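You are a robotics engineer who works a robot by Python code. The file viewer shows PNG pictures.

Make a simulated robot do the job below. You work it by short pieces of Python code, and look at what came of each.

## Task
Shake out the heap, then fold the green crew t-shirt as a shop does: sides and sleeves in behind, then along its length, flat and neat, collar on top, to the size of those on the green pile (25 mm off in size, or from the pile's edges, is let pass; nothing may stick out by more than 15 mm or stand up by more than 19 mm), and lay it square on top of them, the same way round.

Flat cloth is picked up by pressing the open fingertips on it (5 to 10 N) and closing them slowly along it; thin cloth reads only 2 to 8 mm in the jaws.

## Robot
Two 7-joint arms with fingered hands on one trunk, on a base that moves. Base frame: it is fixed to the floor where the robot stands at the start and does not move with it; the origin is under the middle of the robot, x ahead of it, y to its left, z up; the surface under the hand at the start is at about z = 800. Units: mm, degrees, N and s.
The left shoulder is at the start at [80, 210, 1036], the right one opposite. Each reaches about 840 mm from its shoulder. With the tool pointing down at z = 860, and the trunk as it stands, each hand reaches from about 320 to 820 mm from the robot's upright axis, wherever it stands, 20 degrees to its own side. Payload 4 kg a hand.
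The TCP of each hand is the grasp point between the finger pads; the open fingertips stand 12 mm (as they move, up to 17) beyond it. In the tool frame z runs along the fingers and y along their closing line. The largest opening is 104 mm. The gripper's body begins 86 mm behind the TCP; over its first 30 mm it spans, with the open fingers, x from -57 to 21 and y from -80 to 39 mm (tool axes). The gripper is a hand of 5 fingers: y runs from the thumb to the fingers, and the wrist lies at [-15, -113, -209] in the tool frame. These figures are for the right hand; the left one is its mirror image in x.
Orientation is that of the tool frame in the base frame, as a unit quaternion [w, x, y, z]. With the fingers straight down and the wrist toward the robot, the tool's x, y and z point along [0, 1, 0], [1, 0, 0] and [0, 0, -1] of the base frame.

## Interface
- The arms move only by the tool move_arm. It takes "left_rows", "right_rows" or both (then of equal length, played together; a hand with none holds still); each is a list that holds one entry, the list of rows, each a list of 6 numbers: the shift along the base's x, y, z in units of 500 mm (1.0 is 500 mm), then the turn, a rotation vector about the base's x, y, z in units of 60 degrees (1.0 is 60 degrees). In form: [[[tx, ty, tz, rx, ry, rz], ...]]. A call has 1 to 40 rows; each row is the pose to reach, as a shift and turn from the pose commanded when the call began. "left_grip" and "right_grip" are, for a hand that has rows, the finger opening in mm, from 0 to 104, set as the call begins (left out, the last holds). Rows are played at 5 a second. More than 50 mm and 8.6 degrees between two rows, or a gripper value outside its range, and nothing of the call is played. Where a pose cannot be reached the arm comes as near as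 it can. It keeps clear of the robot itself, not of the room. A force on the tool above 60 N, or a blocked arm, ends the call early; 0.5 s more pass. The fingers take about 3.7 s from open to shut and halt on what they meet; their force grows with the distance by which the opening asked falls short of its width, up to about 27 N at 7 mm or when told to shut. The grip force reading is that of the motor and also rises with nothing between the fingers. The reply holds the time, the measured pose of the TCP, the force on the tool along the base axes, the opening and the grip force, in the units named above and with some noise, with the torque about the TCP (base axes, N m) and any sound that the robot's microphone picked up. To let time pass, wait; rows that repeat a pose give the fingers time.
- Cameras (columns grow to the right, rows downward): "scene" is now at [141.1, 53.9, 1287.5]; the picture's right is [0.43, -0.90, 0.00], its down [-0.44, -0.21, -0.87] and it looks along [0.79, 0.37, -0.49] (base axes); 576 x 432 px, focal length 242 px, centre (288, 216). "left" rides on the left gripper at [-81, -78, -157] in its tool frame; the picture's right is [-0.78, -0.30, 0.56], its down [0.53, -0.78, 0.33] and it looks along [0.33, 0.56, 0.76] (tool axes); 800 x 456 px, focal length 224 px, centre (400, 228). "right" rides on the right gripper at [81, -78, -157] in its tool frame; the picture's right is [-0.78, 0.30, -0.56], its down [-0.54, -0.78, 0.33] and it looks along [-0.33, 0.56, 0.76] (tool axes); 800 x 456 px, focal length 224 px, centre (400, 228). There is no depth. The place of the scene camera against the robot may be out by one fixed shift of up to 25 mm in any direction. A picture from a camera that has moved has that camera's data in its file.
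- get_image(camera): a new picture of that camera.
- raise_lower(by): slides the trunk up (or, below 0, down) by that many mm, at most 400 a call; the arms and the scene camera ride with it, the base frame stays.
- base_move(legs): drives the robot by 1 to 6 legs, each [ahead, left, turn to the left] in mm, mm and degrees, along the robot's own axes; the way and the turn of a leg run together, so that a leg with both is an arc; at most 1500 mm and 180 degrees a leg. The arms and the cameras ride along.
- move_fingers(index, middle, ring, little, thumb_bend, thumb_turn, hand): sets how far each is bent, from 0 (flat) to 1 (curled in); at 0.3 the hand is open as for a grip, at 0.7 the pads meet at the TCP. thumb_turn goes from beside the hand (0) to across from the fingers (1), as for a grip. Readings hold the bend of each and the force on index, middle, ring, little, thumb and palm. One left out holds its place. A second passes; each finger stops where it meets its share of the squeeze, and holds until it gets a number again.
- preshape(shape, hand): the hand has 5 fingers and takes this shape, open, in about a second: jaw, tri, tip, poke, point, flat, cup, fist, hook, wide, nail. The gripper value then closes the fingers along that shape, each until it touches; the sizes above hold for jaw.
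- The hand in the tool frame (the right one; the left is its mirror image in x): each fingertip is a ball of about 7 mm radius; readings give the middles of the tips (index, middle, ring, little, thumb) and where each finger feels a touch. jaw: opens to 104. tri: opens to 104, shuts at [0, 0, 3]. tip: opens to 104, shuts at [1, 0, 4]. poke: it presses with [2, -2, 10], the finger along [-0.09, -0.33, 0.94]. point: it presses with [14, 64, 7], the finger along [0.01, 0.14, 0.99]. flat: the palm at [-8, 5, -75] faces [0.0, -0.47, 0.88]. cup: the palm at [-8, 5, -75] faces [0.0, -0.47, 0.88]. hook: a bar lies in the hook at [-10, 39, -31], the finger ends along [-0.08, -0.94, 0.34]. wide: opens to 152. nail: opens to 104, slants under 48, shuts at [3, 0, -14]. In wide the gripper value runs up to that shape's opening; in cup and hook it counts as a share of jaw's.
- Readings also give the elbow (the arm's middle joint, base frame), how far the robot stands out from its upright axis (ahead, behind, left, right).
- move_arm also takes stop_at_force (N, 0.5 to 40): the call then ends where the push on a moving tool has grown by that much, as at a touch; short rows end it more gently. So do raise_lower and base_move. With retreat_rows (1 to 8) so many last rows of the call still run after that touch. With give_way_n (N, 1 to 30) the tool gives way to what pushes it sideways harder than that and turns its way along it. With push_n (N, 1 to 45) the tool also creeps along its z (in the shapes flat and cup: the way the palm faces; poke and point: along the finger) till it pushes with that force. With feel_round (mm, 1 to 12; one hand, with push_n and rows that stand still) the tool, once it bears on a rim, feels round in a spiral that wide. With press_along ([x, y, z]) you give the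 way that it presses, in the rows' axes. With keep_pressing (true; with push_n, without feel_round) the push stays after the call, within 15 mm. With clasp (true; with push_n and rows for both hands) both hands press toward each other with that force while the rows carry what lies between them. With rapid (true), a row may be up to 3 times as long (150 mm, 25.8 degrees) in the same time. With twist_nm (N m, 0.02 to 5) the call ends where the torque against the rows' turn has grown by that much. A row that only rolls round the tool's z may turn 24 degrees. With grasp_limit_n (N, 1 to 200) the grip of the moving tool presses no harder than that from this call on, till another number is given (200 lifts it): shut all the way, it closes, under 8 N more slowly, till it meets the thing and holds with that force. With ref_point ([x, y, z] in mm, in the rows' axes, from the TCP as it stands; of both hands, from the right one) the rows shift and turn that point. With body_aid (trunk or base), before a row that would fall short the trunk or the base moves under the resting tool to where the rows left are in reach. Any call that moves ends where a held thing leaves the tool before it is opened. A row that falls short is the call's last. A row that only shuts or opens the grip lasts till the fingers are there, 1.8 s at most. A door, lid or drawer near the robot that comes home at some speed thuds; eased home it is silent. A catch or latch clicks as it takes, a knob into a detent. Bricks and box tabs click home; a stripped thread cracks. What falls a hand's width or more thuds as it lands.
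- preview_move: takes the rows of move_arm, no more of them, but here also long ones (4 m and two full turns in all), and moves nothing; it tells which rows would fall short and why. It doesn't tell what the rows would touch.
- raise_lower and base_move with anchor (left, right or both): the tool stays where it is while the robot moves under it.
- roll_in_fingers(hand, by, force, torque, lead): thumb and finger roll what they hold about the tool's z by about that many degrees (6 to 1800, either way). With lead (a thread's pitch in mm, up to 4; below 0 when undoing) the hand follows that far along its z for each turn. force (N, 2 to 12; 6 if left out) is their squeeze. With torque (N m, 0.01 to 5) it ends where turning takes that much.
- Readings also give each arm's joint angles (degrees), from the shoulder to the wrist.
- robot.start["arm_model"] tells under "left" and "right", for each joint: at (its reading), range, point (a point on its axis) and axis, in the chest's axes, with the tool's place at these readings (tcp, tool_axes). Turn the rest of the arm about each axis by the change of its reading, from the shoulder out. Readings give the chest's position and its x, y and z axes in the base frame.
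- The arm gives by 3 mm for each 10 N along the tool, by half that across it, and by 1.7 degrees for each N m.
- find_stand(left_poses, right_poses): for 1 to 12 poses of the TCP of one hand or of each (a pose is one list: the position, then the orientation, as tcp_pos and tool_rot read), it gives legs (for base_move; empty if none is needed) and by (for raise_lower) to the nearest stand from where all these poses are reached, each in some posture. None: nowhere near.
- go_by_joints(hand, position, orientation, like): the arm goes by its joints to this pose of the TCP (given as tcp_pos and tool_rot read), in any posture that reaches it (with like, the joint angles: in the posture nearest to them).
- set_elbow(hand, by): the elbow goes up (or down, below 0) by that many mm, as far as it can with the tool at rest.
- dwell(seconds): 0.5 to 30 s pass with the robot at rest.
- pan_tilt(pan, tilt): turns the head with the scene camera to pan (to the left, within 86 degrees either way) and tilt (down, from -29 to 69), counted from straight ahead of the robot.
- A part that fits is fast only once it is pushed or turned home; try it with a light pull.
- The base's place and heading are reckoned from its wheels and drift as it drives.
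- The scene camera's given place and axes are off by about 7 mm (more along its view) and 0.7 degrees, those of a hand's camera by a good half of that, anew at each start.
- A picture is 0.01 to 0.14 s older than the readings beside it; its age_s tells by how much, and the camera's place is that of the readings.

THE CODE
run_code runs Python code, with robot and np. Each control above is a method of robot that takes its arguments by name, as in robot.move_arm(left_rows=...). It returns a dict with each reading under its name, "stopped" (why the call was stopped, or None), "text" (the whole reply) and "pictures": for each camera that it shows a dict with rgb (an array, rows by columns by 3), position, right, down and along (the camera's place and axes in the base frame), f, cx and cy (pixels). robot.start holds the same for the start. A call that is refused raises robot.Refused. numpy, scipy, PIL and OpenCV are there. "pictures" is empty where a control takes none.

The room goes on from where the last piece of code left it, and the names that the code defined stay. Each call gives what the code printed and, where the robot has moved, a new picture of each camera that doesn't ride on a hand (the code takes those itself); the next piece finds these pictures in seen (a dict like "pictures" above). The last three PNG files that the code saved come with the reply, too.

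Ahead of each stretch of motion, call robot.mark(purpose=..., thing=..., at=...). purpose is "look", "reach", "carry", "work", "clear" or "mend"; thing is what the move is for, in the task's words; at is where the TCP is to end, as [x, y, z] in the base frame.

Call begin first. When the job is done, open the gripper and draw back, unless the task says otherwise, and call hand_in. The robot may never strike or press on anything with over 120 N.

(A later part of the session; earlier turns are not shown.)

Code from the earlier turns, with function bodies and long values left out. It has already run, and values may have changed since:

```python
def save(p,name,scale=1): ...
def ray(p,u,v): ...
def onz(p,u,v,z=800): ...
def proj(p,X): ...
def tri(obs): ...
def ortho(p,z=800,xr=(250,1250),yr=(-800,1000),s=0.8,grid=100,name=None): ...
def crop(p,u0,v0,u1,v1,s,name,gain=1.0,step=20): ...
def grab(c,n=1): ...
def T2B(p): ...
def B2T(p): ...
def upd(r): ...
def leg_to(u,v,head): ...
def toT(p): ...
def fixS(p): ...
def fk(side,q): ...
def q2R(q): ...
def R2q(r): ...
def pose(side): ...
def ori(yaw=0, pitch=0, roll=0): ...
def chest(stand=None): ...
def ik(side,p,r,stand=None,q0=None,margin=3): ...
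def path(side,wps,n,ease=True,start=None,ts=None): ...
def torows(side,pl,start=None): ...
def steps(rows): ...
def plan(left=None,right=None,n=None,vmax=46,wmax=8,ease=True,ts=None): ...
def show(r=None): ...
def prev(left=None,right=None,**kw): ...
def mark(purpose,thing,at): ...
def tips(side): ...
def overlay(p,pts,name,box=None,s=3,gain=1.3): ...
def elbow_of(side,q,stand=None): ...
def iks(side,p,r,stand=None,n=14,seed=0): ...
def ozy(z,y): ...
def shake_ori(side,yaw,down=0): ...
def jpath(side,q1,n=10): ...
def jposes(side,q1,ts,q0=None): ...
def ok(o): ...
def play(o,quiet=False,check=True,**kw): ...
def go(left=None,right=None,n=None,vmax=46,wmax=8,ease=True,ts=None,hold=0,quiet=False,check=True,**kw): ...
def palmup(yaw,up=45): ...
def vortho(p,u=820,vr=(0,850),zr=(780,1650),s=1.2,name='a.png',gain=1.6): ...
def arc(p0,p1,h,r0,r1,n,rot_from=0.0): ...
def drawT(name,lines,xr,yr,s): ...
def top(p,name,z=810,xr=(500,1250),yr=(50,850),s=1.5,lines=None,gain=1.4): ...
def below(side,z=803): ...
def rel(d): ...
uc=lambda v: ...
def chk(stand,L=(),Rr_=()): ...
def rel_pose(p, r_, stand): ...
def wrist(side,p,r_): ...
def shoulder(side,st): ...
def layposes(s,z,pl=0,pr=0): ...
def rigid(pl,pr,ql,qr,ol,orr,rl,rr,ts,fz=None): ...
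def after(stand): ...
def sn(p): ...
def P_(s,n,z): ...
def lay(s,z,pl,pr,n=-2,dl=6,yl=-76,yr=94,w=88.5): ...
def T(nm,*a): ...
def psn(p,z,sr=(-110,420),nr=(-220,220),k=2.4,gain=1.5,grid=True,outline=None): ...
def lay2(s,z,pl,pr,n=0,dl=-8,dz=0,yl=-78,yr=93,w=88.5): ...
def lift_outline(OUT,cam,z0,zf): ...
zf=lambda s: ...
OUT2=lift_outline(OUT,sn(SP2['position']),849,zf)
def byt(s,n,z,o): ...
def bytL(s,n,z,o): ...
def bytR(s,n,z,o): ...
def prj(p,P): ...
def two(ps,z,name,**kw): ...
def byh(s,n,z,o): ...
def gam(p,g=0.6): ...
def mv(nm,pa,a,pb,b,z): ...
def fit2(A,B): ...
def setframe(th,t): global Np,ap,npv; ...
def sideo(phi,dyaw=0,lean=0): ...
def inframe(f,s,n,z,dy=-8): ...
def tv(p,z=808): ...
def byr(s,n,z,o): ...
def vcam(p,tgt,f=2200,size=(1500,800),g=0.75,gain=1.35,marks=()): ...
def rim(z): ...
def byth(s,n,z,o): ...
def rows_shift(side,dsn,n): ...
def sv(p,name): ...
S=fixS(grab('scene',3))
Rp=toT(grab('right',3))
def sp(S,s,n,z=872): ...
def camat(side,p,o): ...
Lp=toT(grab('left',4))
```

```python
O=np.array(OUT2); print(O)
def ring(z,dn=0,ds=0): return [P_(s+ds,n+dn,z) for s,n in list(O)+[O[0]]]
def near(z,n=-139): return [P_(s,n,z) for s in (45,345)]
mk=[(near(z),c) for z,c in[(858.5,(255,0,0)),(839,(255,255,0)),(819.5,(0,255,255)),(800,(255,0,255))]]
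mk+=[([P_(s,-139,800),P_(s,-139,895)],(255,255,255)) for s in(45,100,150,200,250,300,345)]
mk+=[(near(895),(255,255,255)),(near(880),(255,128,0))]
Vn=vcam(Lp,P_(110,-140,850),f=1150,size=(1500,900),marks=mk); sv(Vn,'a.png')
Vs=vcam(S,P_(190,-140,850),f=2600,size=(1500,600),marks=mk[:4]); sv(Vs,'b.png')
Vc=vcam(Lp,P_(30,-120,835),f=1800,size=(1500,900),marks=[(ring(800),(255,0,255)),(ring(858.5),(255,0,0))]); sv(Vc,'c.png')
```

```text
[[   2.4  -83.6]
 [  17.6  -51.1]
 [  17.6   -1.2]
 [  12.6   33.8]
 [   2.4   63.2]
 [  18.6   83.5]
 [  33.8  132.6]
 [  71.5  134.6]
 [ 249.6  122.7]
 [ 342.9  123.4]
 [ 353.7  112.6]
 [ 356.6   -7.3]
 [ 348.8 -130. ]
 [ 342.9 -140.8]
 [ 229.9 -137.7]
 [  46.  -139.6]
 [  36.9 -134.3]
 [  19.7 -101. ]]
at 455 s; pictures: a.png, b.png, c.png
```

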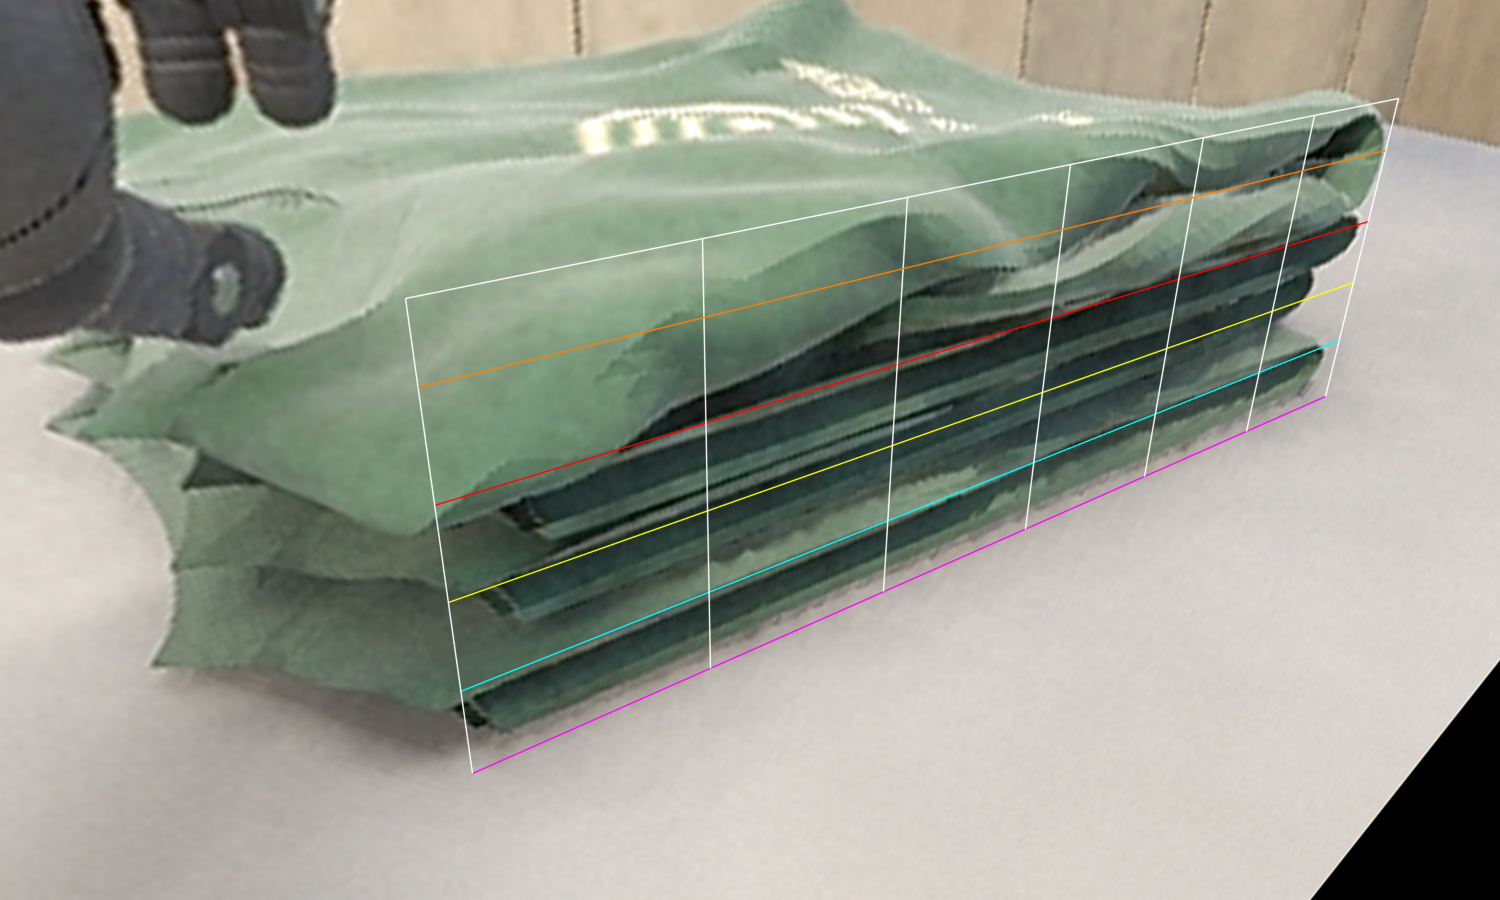

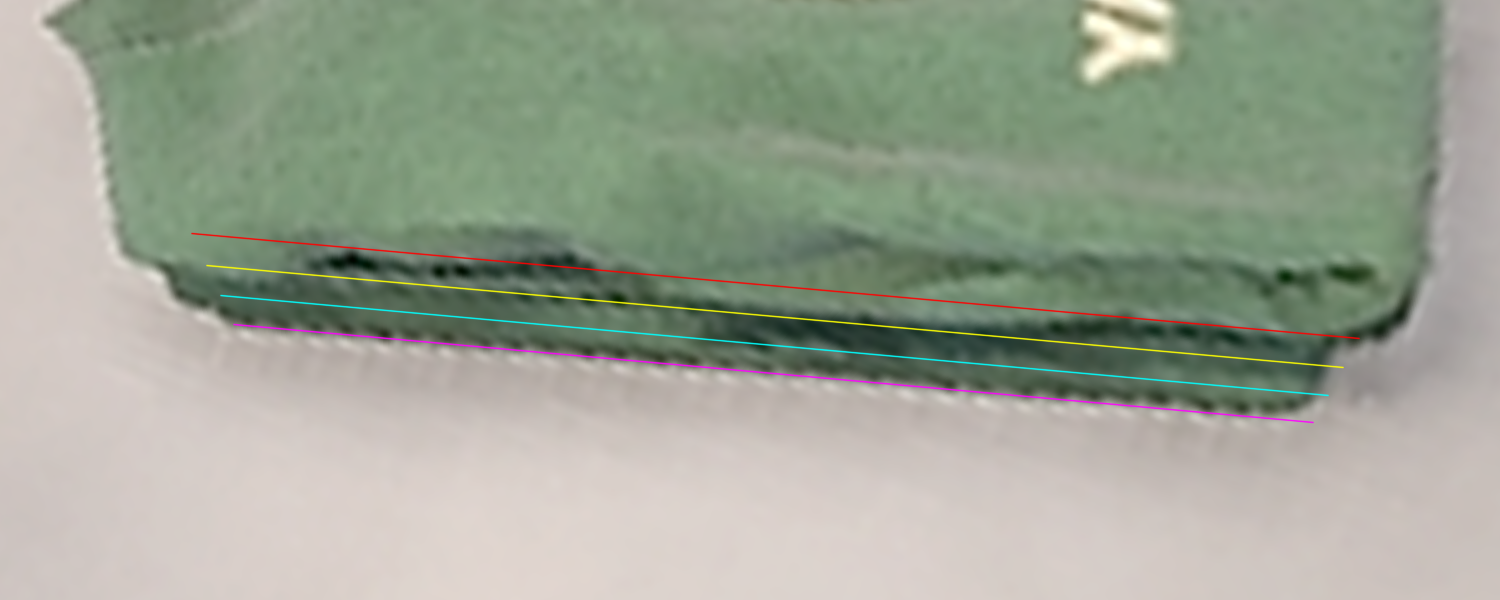

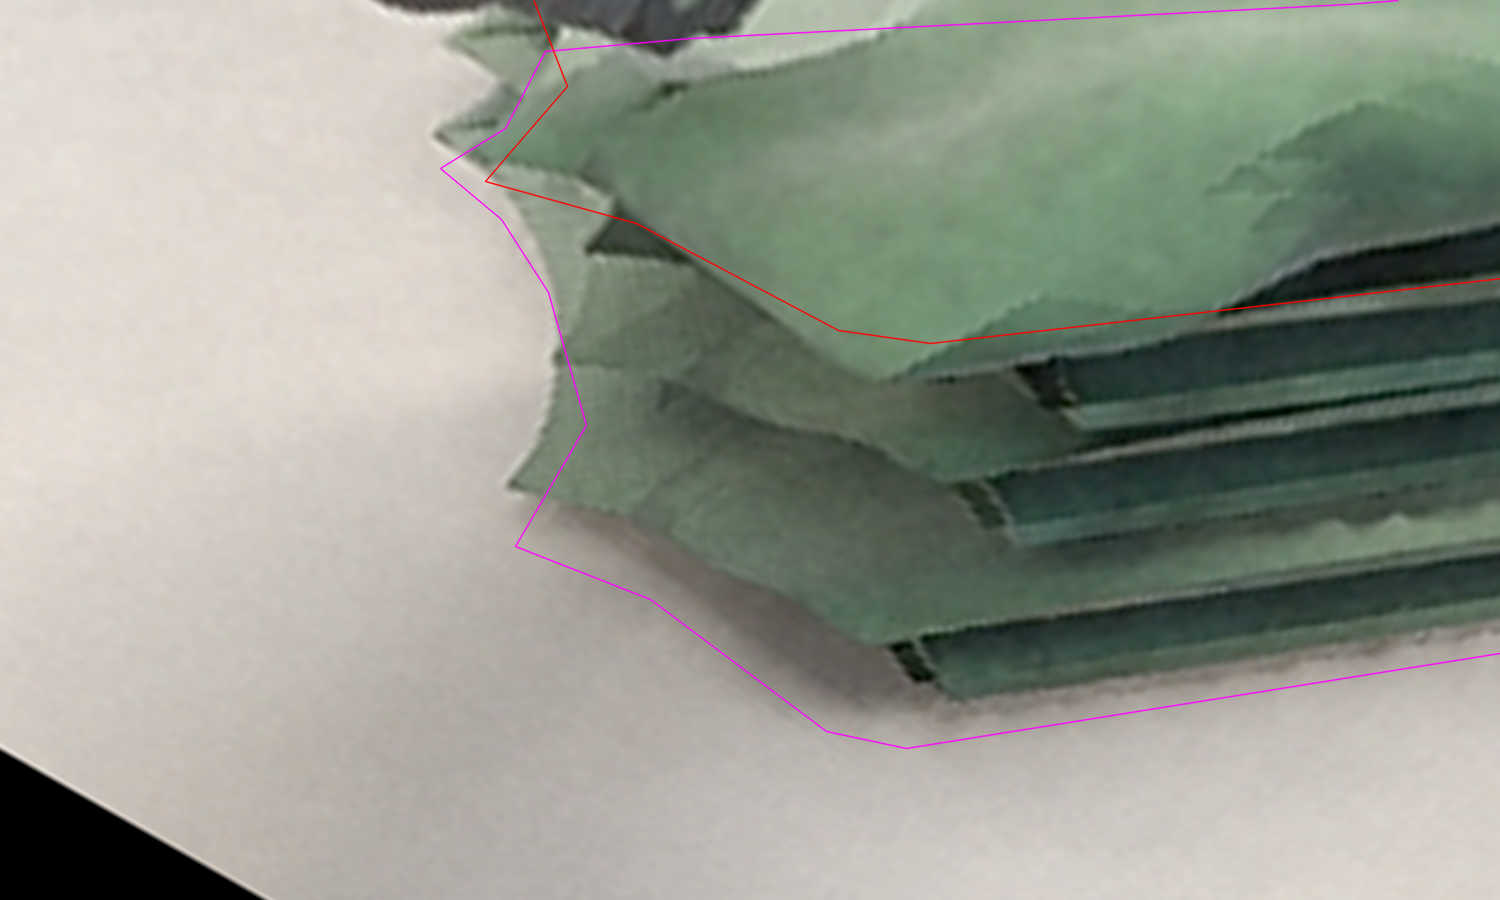

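```python
Vf=vcam(Lp,P_(330,110,885),f=3000,size=(1400,600),marks=[([P_(s,130,z) for s in(250,365)],c) for z,c in[(880,(255,128,0)),(895,(255,255,255))]]); sv(Vf,'a.png')
Rp=toT(grab('right',4))
Vr=vcam(Rp,P_(335,115,885),f=1500,size=(1400,700)); sv(Vr,'b.png')
import os,glob
print(sorted([(round(os.path.getmtime(f)%100000),f) for f in glob.glob('*.png')])[-60:])
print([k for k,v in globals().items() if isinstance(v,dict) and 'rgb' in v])
```

```text
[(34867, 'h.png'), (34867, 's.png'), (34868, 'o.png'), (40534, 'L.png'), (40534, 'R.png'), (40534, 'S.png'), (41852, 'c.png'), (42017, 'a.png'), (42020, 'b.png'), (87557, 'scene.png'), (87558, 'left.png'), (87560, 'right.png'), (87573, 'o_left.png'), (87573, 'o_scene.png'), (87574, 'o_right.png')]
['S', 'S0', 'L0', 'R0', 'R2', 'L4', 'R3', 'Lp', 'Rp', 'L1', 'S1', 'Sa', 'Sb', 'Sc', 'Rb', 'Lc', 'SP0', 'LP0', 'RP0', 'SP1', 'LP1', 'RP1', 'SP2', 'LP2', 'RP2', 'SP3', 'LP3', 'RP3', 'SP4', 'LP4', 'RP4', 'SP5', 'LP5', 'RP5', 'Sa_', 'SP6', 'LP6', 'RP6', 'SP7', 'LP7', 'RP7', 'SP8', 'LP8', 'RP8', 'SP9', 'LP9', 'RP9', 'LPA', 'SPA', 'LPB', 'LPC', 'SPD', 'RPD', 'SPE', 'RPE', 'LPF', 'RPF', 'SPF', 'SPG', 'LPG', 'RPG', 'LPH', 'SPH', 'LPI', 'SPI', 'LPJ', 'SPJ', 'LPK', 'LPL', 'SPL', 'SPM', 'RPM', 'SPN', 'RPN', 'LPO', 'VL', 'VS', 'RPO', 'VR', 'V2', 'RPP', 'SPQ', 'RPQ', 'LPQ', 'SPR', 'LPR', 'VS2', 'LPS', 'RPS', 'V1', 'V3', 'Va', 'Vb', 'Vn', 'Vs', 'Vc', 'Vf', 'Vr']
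at 455 s; pictures: a.png, b.png
```

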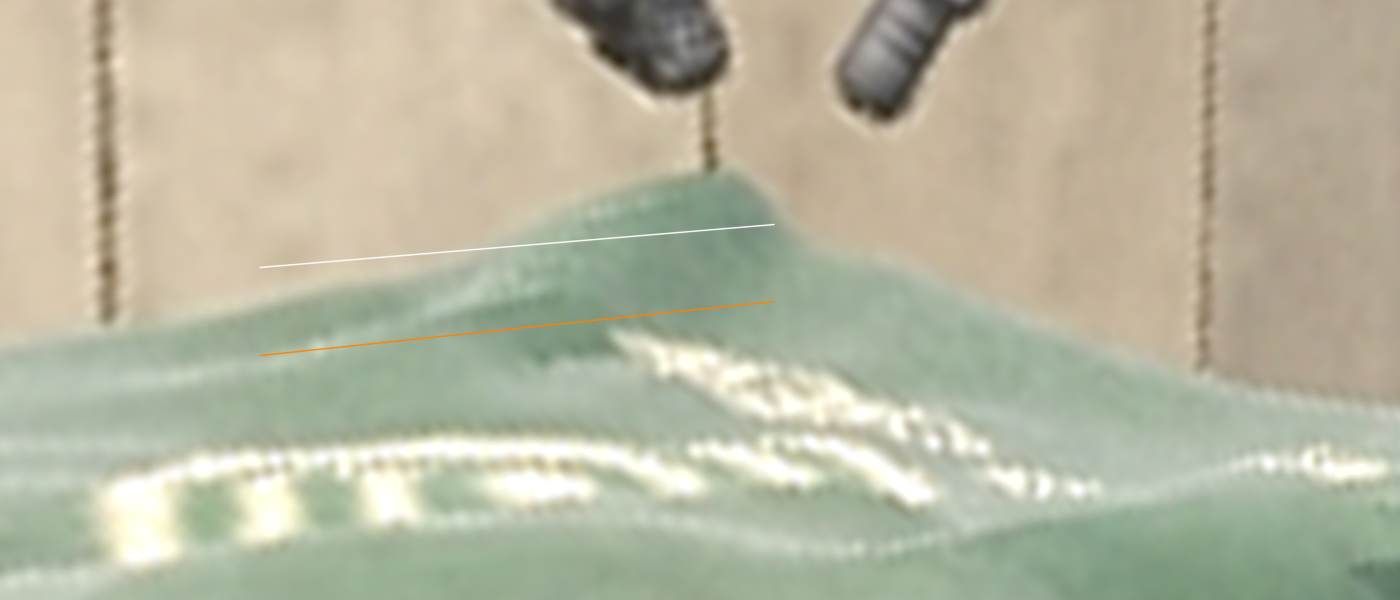

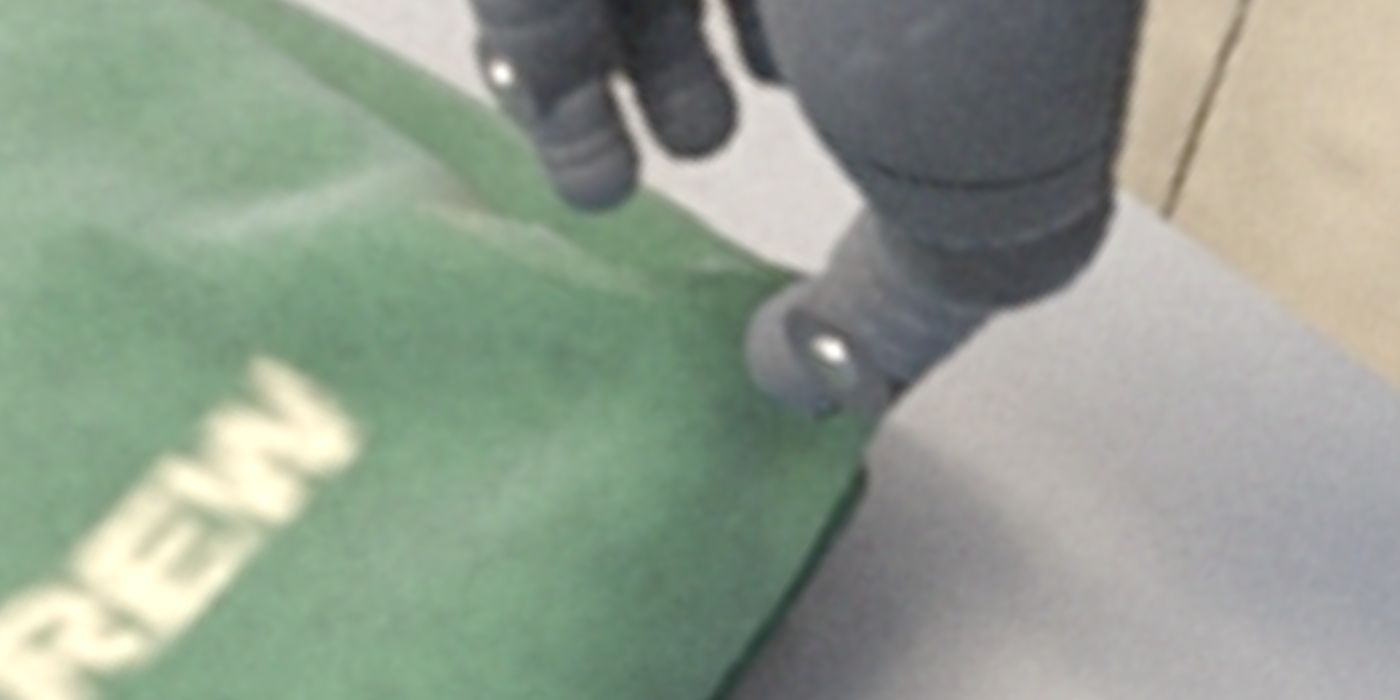

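```python
for yaw in (25,35,45):
    oRs=ori(yaw,4,-12)
    wR=[(P_(220,10,945),ori(65,8,-4)),(P_(75,-120,925),oRs),(P_(62,-132,890),oRs)]
    wL=[(P_(-50,-165,905),ori(-35,45))]
    o=plan(left=wL,right=wR)
    print(yaw,len(o['right_rows'][0]),ok(o))
    o=plan(right=wR+[(P_(62,-132,872),oRs),(P_(85,-80,950),ori(50,8,-6)),(P_(110,-26,1035),ori(75,12))])
    print('   peel',ok(o))
print(camat('right',P_(62,-132,872),ori(25,4,-12)),camat('left',P_(-50,-165,905),ori(-35,45)))
```

```text
25 12 (True, 'every row is in reach')
   peel (False, "right hand would fall short: row 19 (row 19: the arm would meet the robot's body; short by 21.0 mm and 5.0 degrees; another posture of the arm reaches the last pose; with body_aid the robot looks for a place from which the rows are in reach)")
35 12 (True, 'every row is in reach')
   peel (False, "right hand would fall short: row 18 (row 18: the arm would meet the robot's body; short by 4.0 mm and 1.0 degrees; another posture of the arm reaches the last pose; with body_aid the robot looks for a place from which the rows are in reach)")
45 12 (True, 'every row is in reach')
   peel (False, "right hand would fall short: row 18 (row 18: the arm would meet the robot's body; short by 6.0 mm and 2.0 degrees; another posture of the arm reaches the last pose; with body_aid the robot looks for a place from which the rows are in reach)")
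(array([ -32., -239., 1003.]), array([ 36.,  68., -63.]), array([  58., -262., 1071.])) (array([-125., -334.,  961.]), array([ 50.,  85., -14.]), array([-234., -300.,  973.]))
at 455 s; pictures: scene
```

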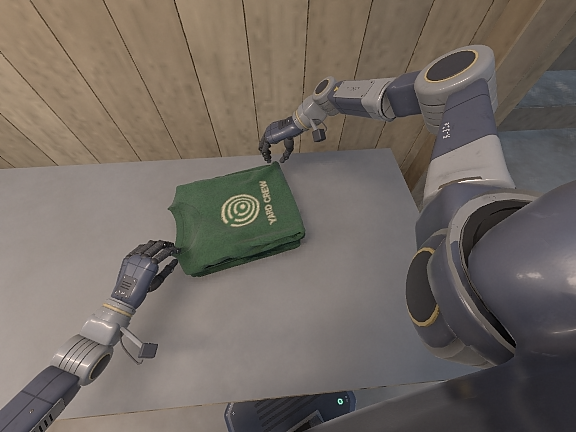

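```python
oRs=ori(28,4,-12)
wR=[(P_(220,10,945),ori(65,8,-4)),(P_(75,-120,925),oRs),(P_(62,-132,890),oRs),(P_(62,-132,872),oRs)]
for o1,o2 in [((45,22,-8),(60,40,0)),((50,25,-8),(75,45,0)),((40,20,-8),(45,40,0)),((55,30,-5),(85,55,0))]:
    o=plan(right=wR+[(P_(85,-80,950),ori(*o1)),(P_(110,-26,1035),ori(*o2))],left=[(P_(-50,-165,905),ori(-35,45))],ease=False)
    print(o1,o2,len(o['right_rows'][0]),ok(o),camat('right',P_(110,-26,1035),ori(*o2)))
```

```text
(45, 22, -8) (60, 40, 0) 18 (True, 'every row is in reach') (array([ 166., -197., 1105.]), array([-42.,  88., -22.]), array([ 277., -171., 1122.]))
(50, 25, -8) (75, 45, 0) 20 (True, 'every row is in reach') (array([ 214., -179., 1091.]), array([-64.,  75., -14.]), array([ 315., -127., 1103.]))
(40, 20, -8) (45, 40, 0) 17 (True, 'every row is in reach') (array([ 120., -206., 1105.]), array([-17.,  96., -22.]), array([ 234., -210., 1122.]))
(55, 30, -5) (85, 55, 0) 22 (False, 'right hand would fall short: row 22 (row 22: joint 7 at its end (1 is at the shoulder); short by 19.0 mm and 7.0 degrees; another posture of the arm reaches the last pose; with body_aid the robot looks for a place from which the rows are in reach)') (array([ 245., -161., 1061.]), array([-77.,  63.,   2.]), array([ 337.,  -92., 1062.]))
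at 455 s; pictures: scene
```

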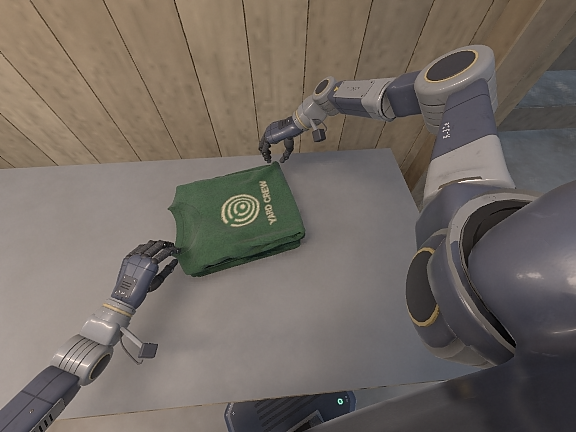

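```python
T('near shoulder corner',(Vn,415,535),(Vs,128,256))
T('near neck corner',(Vn,47,428),(Vs,45,20))
T('hump edge peak',(Vn,880,213),(Vs,535,232))
T('gap start',(Vn,622,447),(Vs,320,268))
T('dip',(Vn,1010,268),(Vs,680,280))
T('wave peak',(Vn,1140,165),(Vs,850,232))
T('loop top',(Vn,1372,115),(Vs,1375,272))
oLs=ori(4,4,12)
for yaw,pit in[(-50,30),(-65,35),(-35,30)]:
    wL=[(P_(45,-128,905),ori(-5,18,8)),(P_(55,-130,872),oLs),(P_(80,-80,950),ori(yaw/2,pit/2+5,6)),(P_(107,-26,1035),ori(yaw,pit))]
    o=plan(left=wL,ease=False);print(yaw,pit,ok(o),camat('left',P_(107,-26,1035),ori(yaw,pit)))
for yaw,pit in[(45,10),(60,25),(80,20),(30,25)]:
    wR=[(P_(320,-20,950),ori(80,12)),(P_(250,-125,925),ori(yaw,pit)),(P_(250,-115,875),ori(yaw,pit)),(P_(90,-115,875),ori(yaw,pit))]
    o=plan(right=wR,left=[(P_(-50,-165,905),ori(-35,45))],ease=False);print(yaw,pit,ok(o),camat('right',P_(100,-115,875),ori(yaw,pit)))
```

```text
near shoulder corner [  34.2 -151.6  863.9] [3.1 3.1]
near neck corner [ -3.5 -84.1 865.5] [0.1 0.1]
hump edge peak [ 137.5 -146.1  894.7] [1. 1.]
gap start [  79.1 -145.7  861.4] [1.5 1.5]
dip [ 173.1 -148.2  878. ] [0.4 0.4]
wave peak [ 215.7 -142.6  894.8] [3.1 3.1]
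loop top [ 342.  -134.6  889.6] [0.6 0.6]
-50 30 (True, 'every row is in reach') (array([   9., -161., 1132.]), array([ 64.,  66., -38.]), array([ -83.,  -98., 1160.]))
-65 35 (True, 'every row is in reach') (array([ -30., -133., 1119.]), array([ 82.,  48., -30.]), array([-105.,  -48., 1141.]))
-35 30 (True, 'every row is in reach') (array([  47., -182., 1132.]), array([ 45.,  81., -38.]), array([ -58., -145., 1160.]))
45 10 (True, 'every row is in reach') (array([  82., -246., 1016.]), array([ -6.,  76., -65.]), array([ 187., -235., 1061.]))
60 25 (True, 'every row is in reach') (array([ 140., -269.,  984.]), array([-35.,  82., -45.]), array([ 246., -239., 1017.]))
80 20 (True, 'every row is in reach') (array([ 181., -242.,  996.]), array([-57.,  63., -52.]), array([ 267., -176., 1033.]))
30 25 (True, 'every row is in reach') (array([  57., -268.,  984.]), array([ 10.,  89., -45.]), array([ 164., -295., 1017.]))
at 455 s; pictures: scene
```

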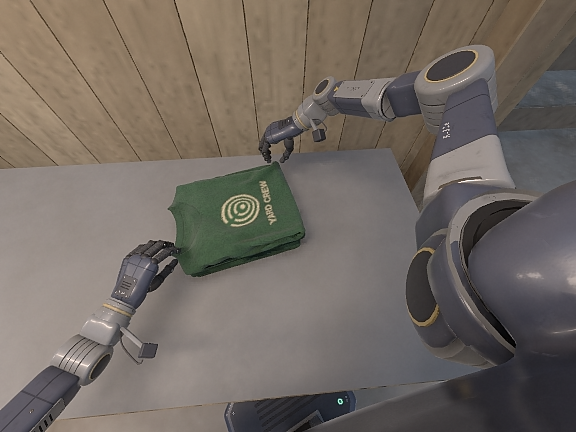

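```python
oLs=ori(4,4,12); oRw=ori(62,25)
mark('mend','green crew t-shirt: pinch the near shoulder to peel it back',P_(58,-130,874))
r=go(left=[(P_(48,-128,908),ori(-4,18,8)),(P_(57,-130,895),oLs),(P_(58,-130,880),oLs)],right=[(P_(335,30,950),ori(80,12)),(P_(300,-100,950),ori(68,20)),(P_(270,-150,940),oRw)],left_grip=30,right_grip=24)
print([np.round(sn(t),1) for t in tips('left')])
Lp=toT(grab('left',3)); Rp=toT(grab('right',3))
sv(vcam(Lp,P_(70,-130,868),f=1000,size=(1400,800)),'a.png')
sv(vcam(Rp,P_(120,-135,872),f=1200,size=(1500,800)),'b.png')
```

```text
t 457.2 stopped None
left [ 875.  -138.1  879.4] z [0.05, 0.21, -0.98] y [1.0, 0.06, 0.06] F [ 1.2  0.7 -1.3] open 29.1 grip 0.1 ff [0.1, 0.0, 0.0, 0.0, 0.0, 0.0] q [80.0, -5.0, -106.0, 108.0, -17.0, -69.0, -1.0]
right [ 909.7 -349.   940.2] z [0.2, 0.37, -0.91] y [0.42, 0.8, 0.42] F [-0.7  1.3  0.3] open 25.5 grip 0.0 ff [0.0, 0.0, 0.0, 0.1, 0.0, 0.1] q [88.0, 74.0, -135.0, 125.0, -22.0, -14.0, 76.0]
chest [ 505.4 -377.8 1261.1]
["left joints allow a turn about the tool's z of: [40.0, -130.0]", "right joints allow a turn about the tool's z of: [170.0, -290.0]"]
[array([  68.2, -108.8,  875.6]), array([  51.8, -104.1,  879.2]), array([  36.5, -101.4,  887. ]), array([ 24.5, -98.3, 901.2]), array([  52.9, -150.6,  875.1])]
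at 457 s; pictures: scene, a.png, b.png
```

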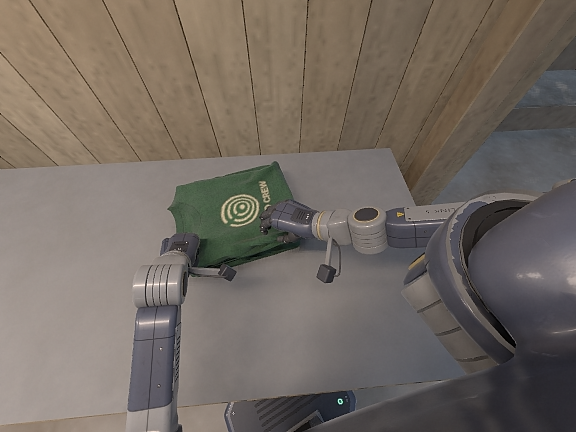

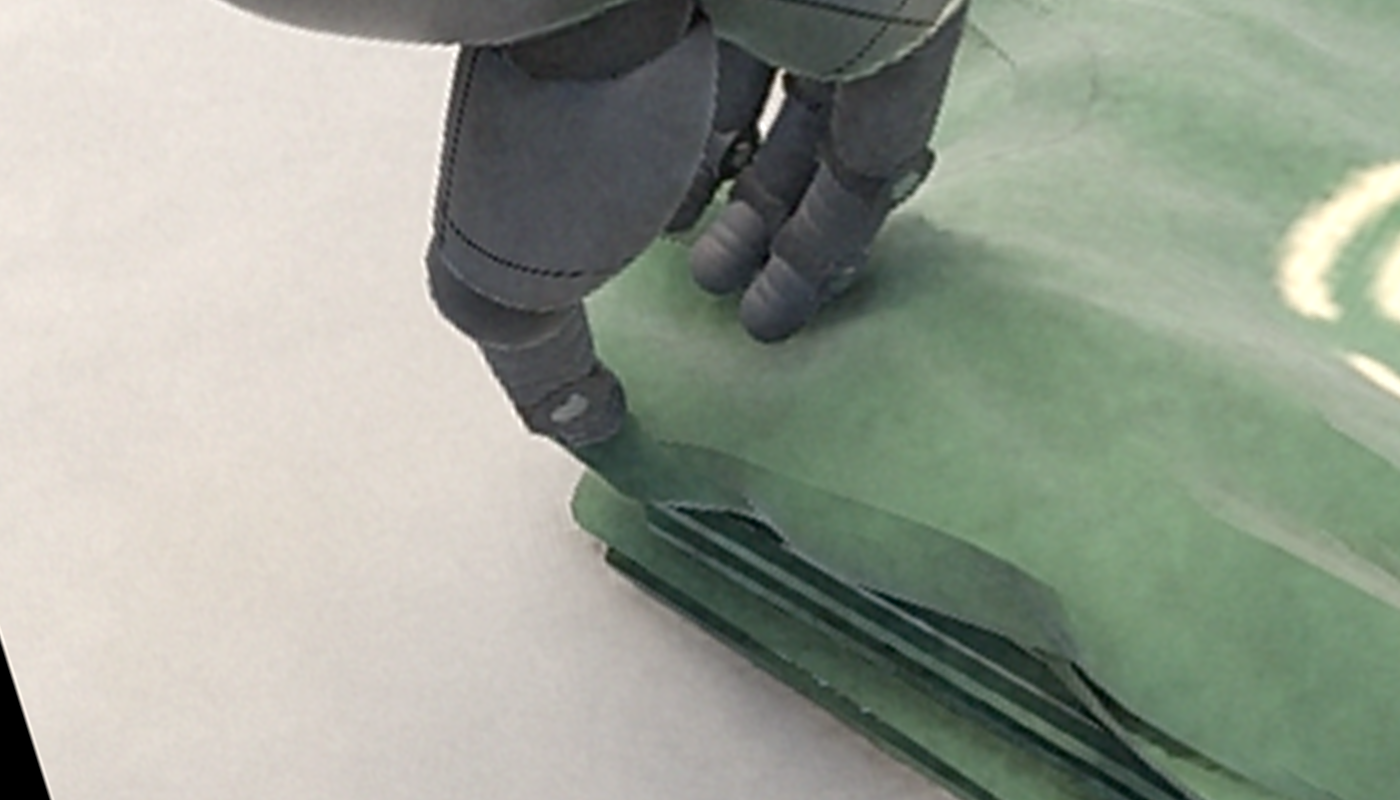

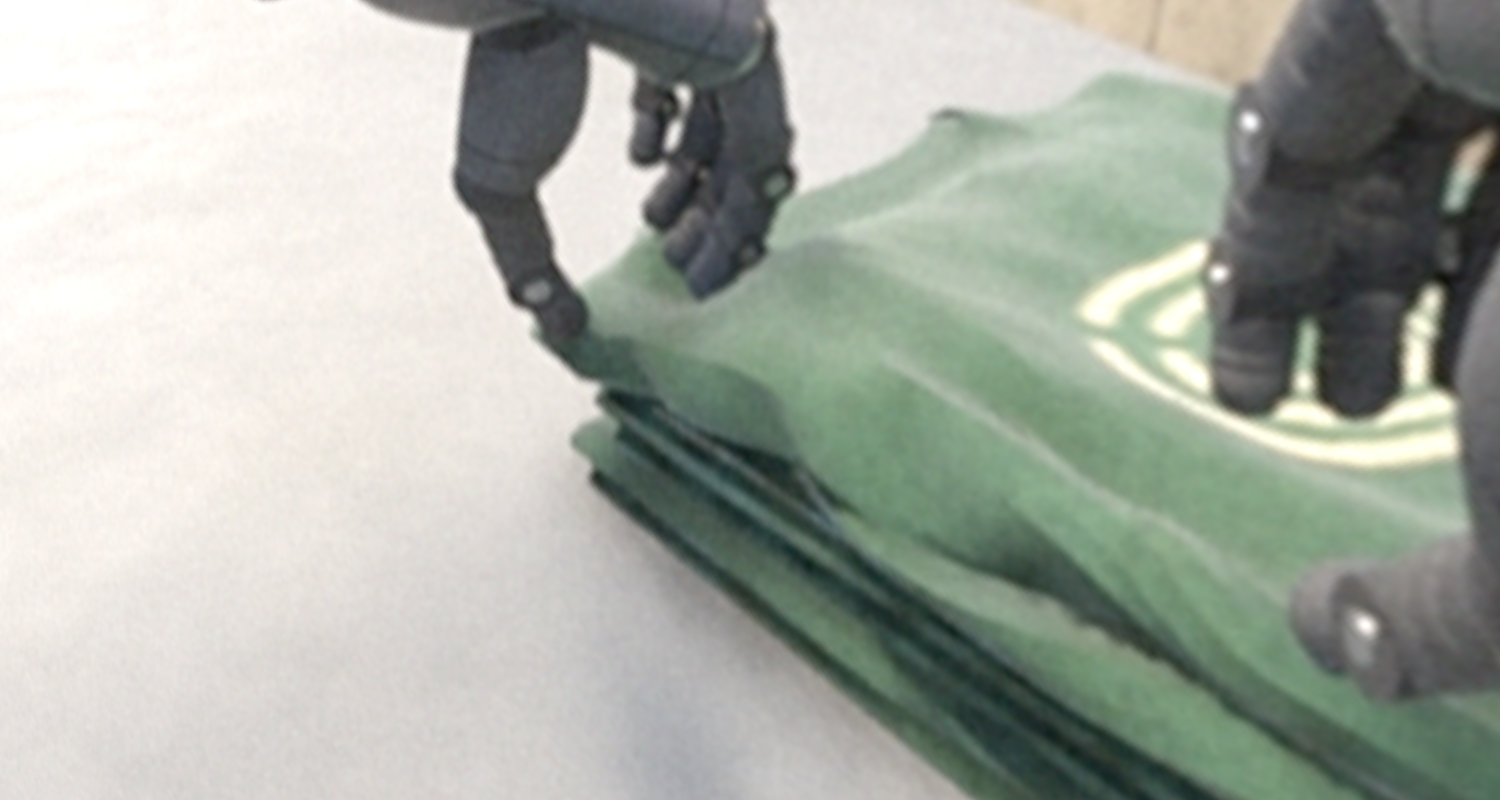

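```python
r=play({'left_rows':[torows('left',[(P_(55,-130,876),oLs),(P_(54,-130,873),oLs)]+[(P_(54,-130,873),oLs)]*3)]},push_n=5,press_along=[0,0,-1],check=False)
print([np.round(sn(t),1) for t in tips('left')])
tt=[sn(t) for t in tips('left')]
if tt[4][2]>866.0:
    r=play({'left_rows':[rows_shift('left',(0,0,0),8)]},left_grip=0,push_n=5,press_along=[0,0,-1],check=False)
    print([np.round(sn(t),1) for t in tips('left')])
Lp=toT(grab('left',3)); Rp=toT(grab('right',3))
sv(vcam(Lp,P_(70,-130,868),f=1000,size=(1400,800)),'a.png')
sv(vcam(Rp,P_(120,-135,872),f=1200,size=(1500,800)),'b.png')
```

```text
t 458.7 stopped None
left [ 873.3 -135.3  873.3] z [0.07, 0.21, -0.98] y [1.0, 0.05, 0.08] F [ 0.7 -0.7  6. ] open 28.4 grip 0.0 ff [0.0, 0.0, 0.1, 0.0, 0.1, 0.0] q [77.0, 1.0, -107.0, 108.0, -15.0, -67.0, 5.0]
right [ 909.4 -348.9  940.1] z [0.2, 0.37, -0.91] y [0.42, 0.8, 0.42] F [-0.8  0.5  1.3] open 25.5 grip 0.2 ff [0.0, 0.1, 0.0, 0.0, 0.0, 0.1] q [88.0, 74.0, -135.0, 124.0, -22.0, -14.0, 76.0]
chest [ 504.6 -378.1 1261.1]
["left joints allow a turn about the tool's z of: [40.0, -130.0]"]
[array([  65.8, -108.5,  869.7]), array([  48.7, -105.1,  873.6]), array([  33.3, -102.5,  881.2]), array([ 21.2, -99.6, 895.4]), array([  49.7, -151.5,  868.5])]
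t 461.9 stopped None
left [ 872.8 -133.   873.9] z [0.07, 0.21, -0.98] y [1.0, 0.06, 0.08] F [0.5 2.1 5.3] open 0.2 grip 27.3 ff [0.0, 0.0, 0.0, 0.1, 0.1, 0.1] q [77.0, 0.0, -106.0, 108.0, -15.0, -68.0, 4.0]
right [ 909.4 -348.5  940.3] z [0.2, 0.37, -0.91] y [0.42, 0.8, 0.42] F [-1.1  0.3  1.1] open 25.5 grip 0.1 ff [0.0, 0.0, 0.0, 0.0, 0.0, 0.1] q [88.0, 74.0, -135.0, 124.0, -22.0, -14.0, 76.0]
chest [ 504.6 -377.6 1261.1]
["left joints allow a turn about the tool's z of: [40.0, -130.0]"]
[array([  62.6, -115.1,  870.1]), array([  44.8, -129.6,  872.5]), array([  27.6, -120.7,  880.3]), array([  16.9, -116.9,  894.9]), array([  58.9, -128.7,  871.7])]
at 463 s; pictures: scene, a.png, b.png
```

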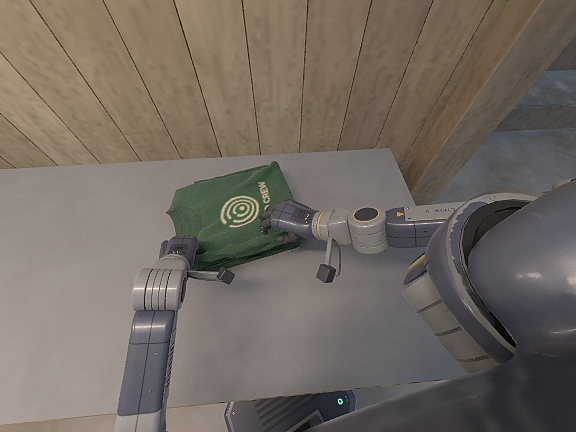

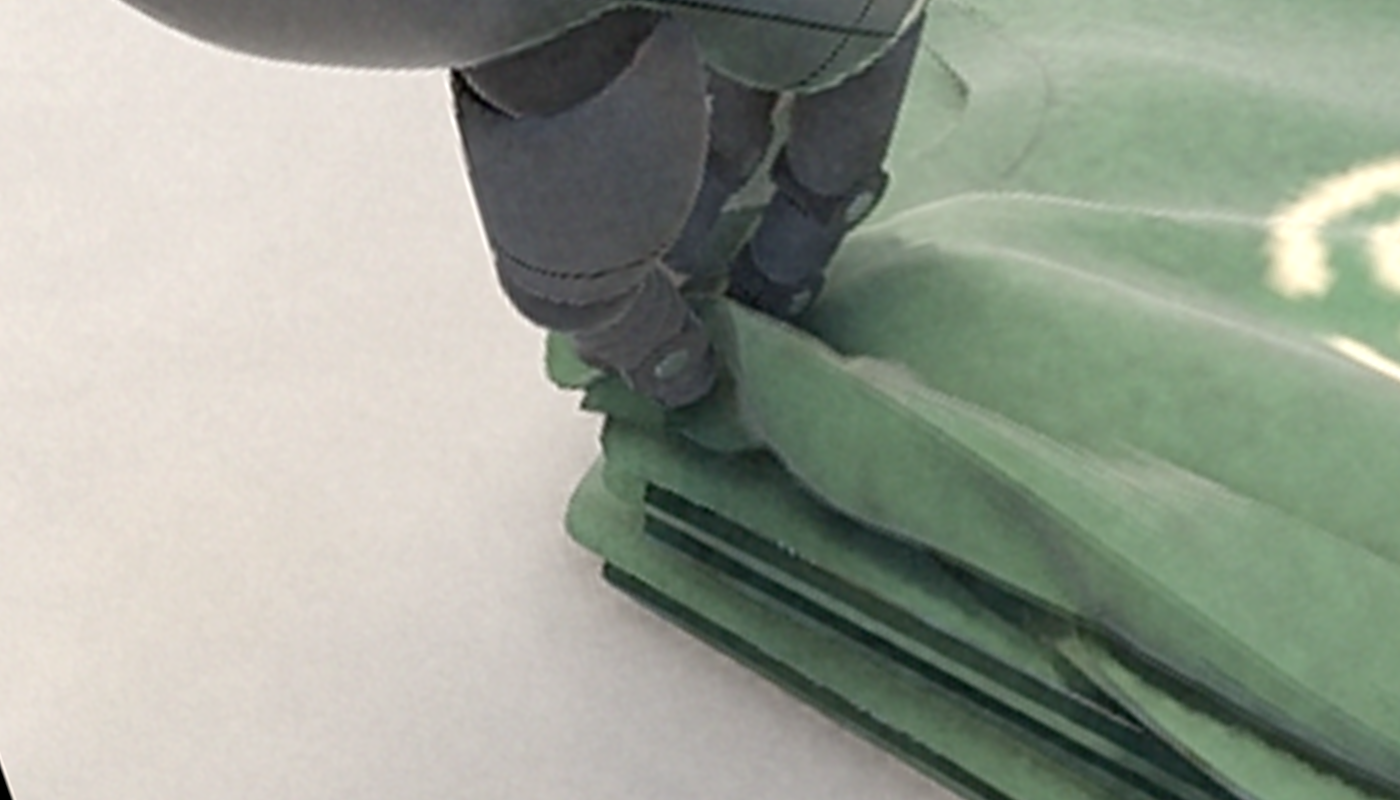

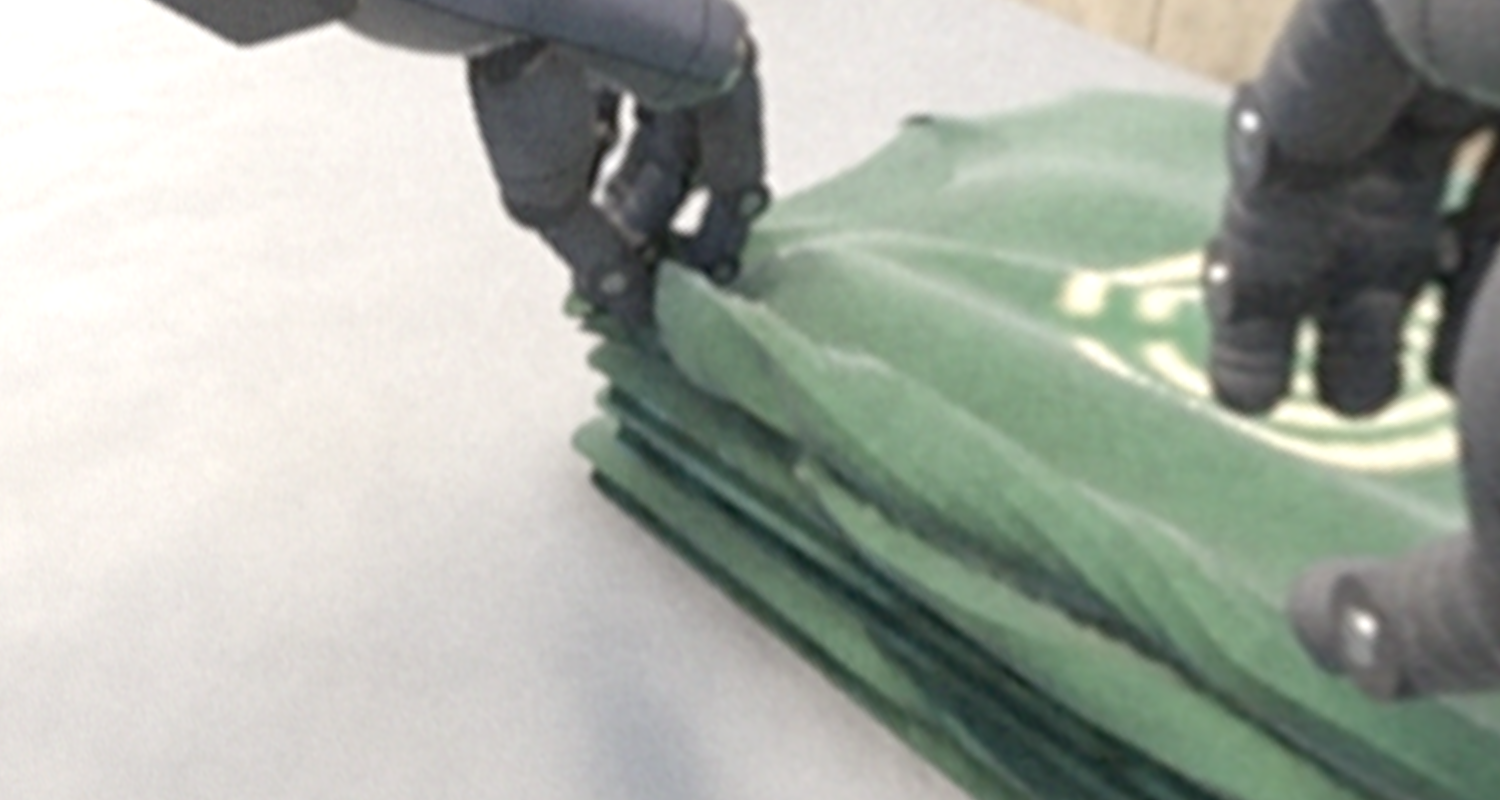

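```python
mark('mend','green crew t-shirt: peel the near shoulder back',P_(92,-52,985))
r=go(left=[(P_(58,-122,895),ori(2,6,11)),(P_(74,-90,940),ori(-15,15,7)),(P_(92,-52,985),ori(-35,25,2))],n=12)
S=fixS(grab('scene',3)); Lp=toT(grab('left',3)); Rp=toT(grab('right',3))
sv(vcam(Lp,P_(150,-110,880),f=900,size=(1500,900)),'a.png')
sv(vcam(Rp,P_(130,-110,890),f=1000,size=(1500,900)),'b.png')
sv(psn(S,868,outline=OUT2),'c.png')
```

```text
t 466.5 stopped None
left [ 958.  -151.4  982.9] z [0.36, -0.21, -0.91] y [0.73, -0.53, 0.42] F [ 0.6  1.4 -1.1] open 0.0 grip 26.5 ff [0.0, 0.0, 0.1, 0.1, 0.1, 0.0] q [43.0, 35.0, -66.0, 97.0, 64.0, -54.0, -35.0]
right [ 909.4 -348.4  940.3] z [0.2, 0.37, -0.91] y [0.42, 0.8, 0.42] F [-1.2  0.8  1.1] open 25.5 grip 0.0 ff [0.0, 0.0, 0.0, 0.0, 0.1, 0.1] q [89.0, 74.0, -135.0, 125.0, -22.0, -14.0, 76.0]
chest [ 505.6 -376.9 1261.5]
["left joints allow a turn about the tool's z of: [170.0, -130.0]"]
at 467 s; pictures: scene, a.png, b.png, c.png
```

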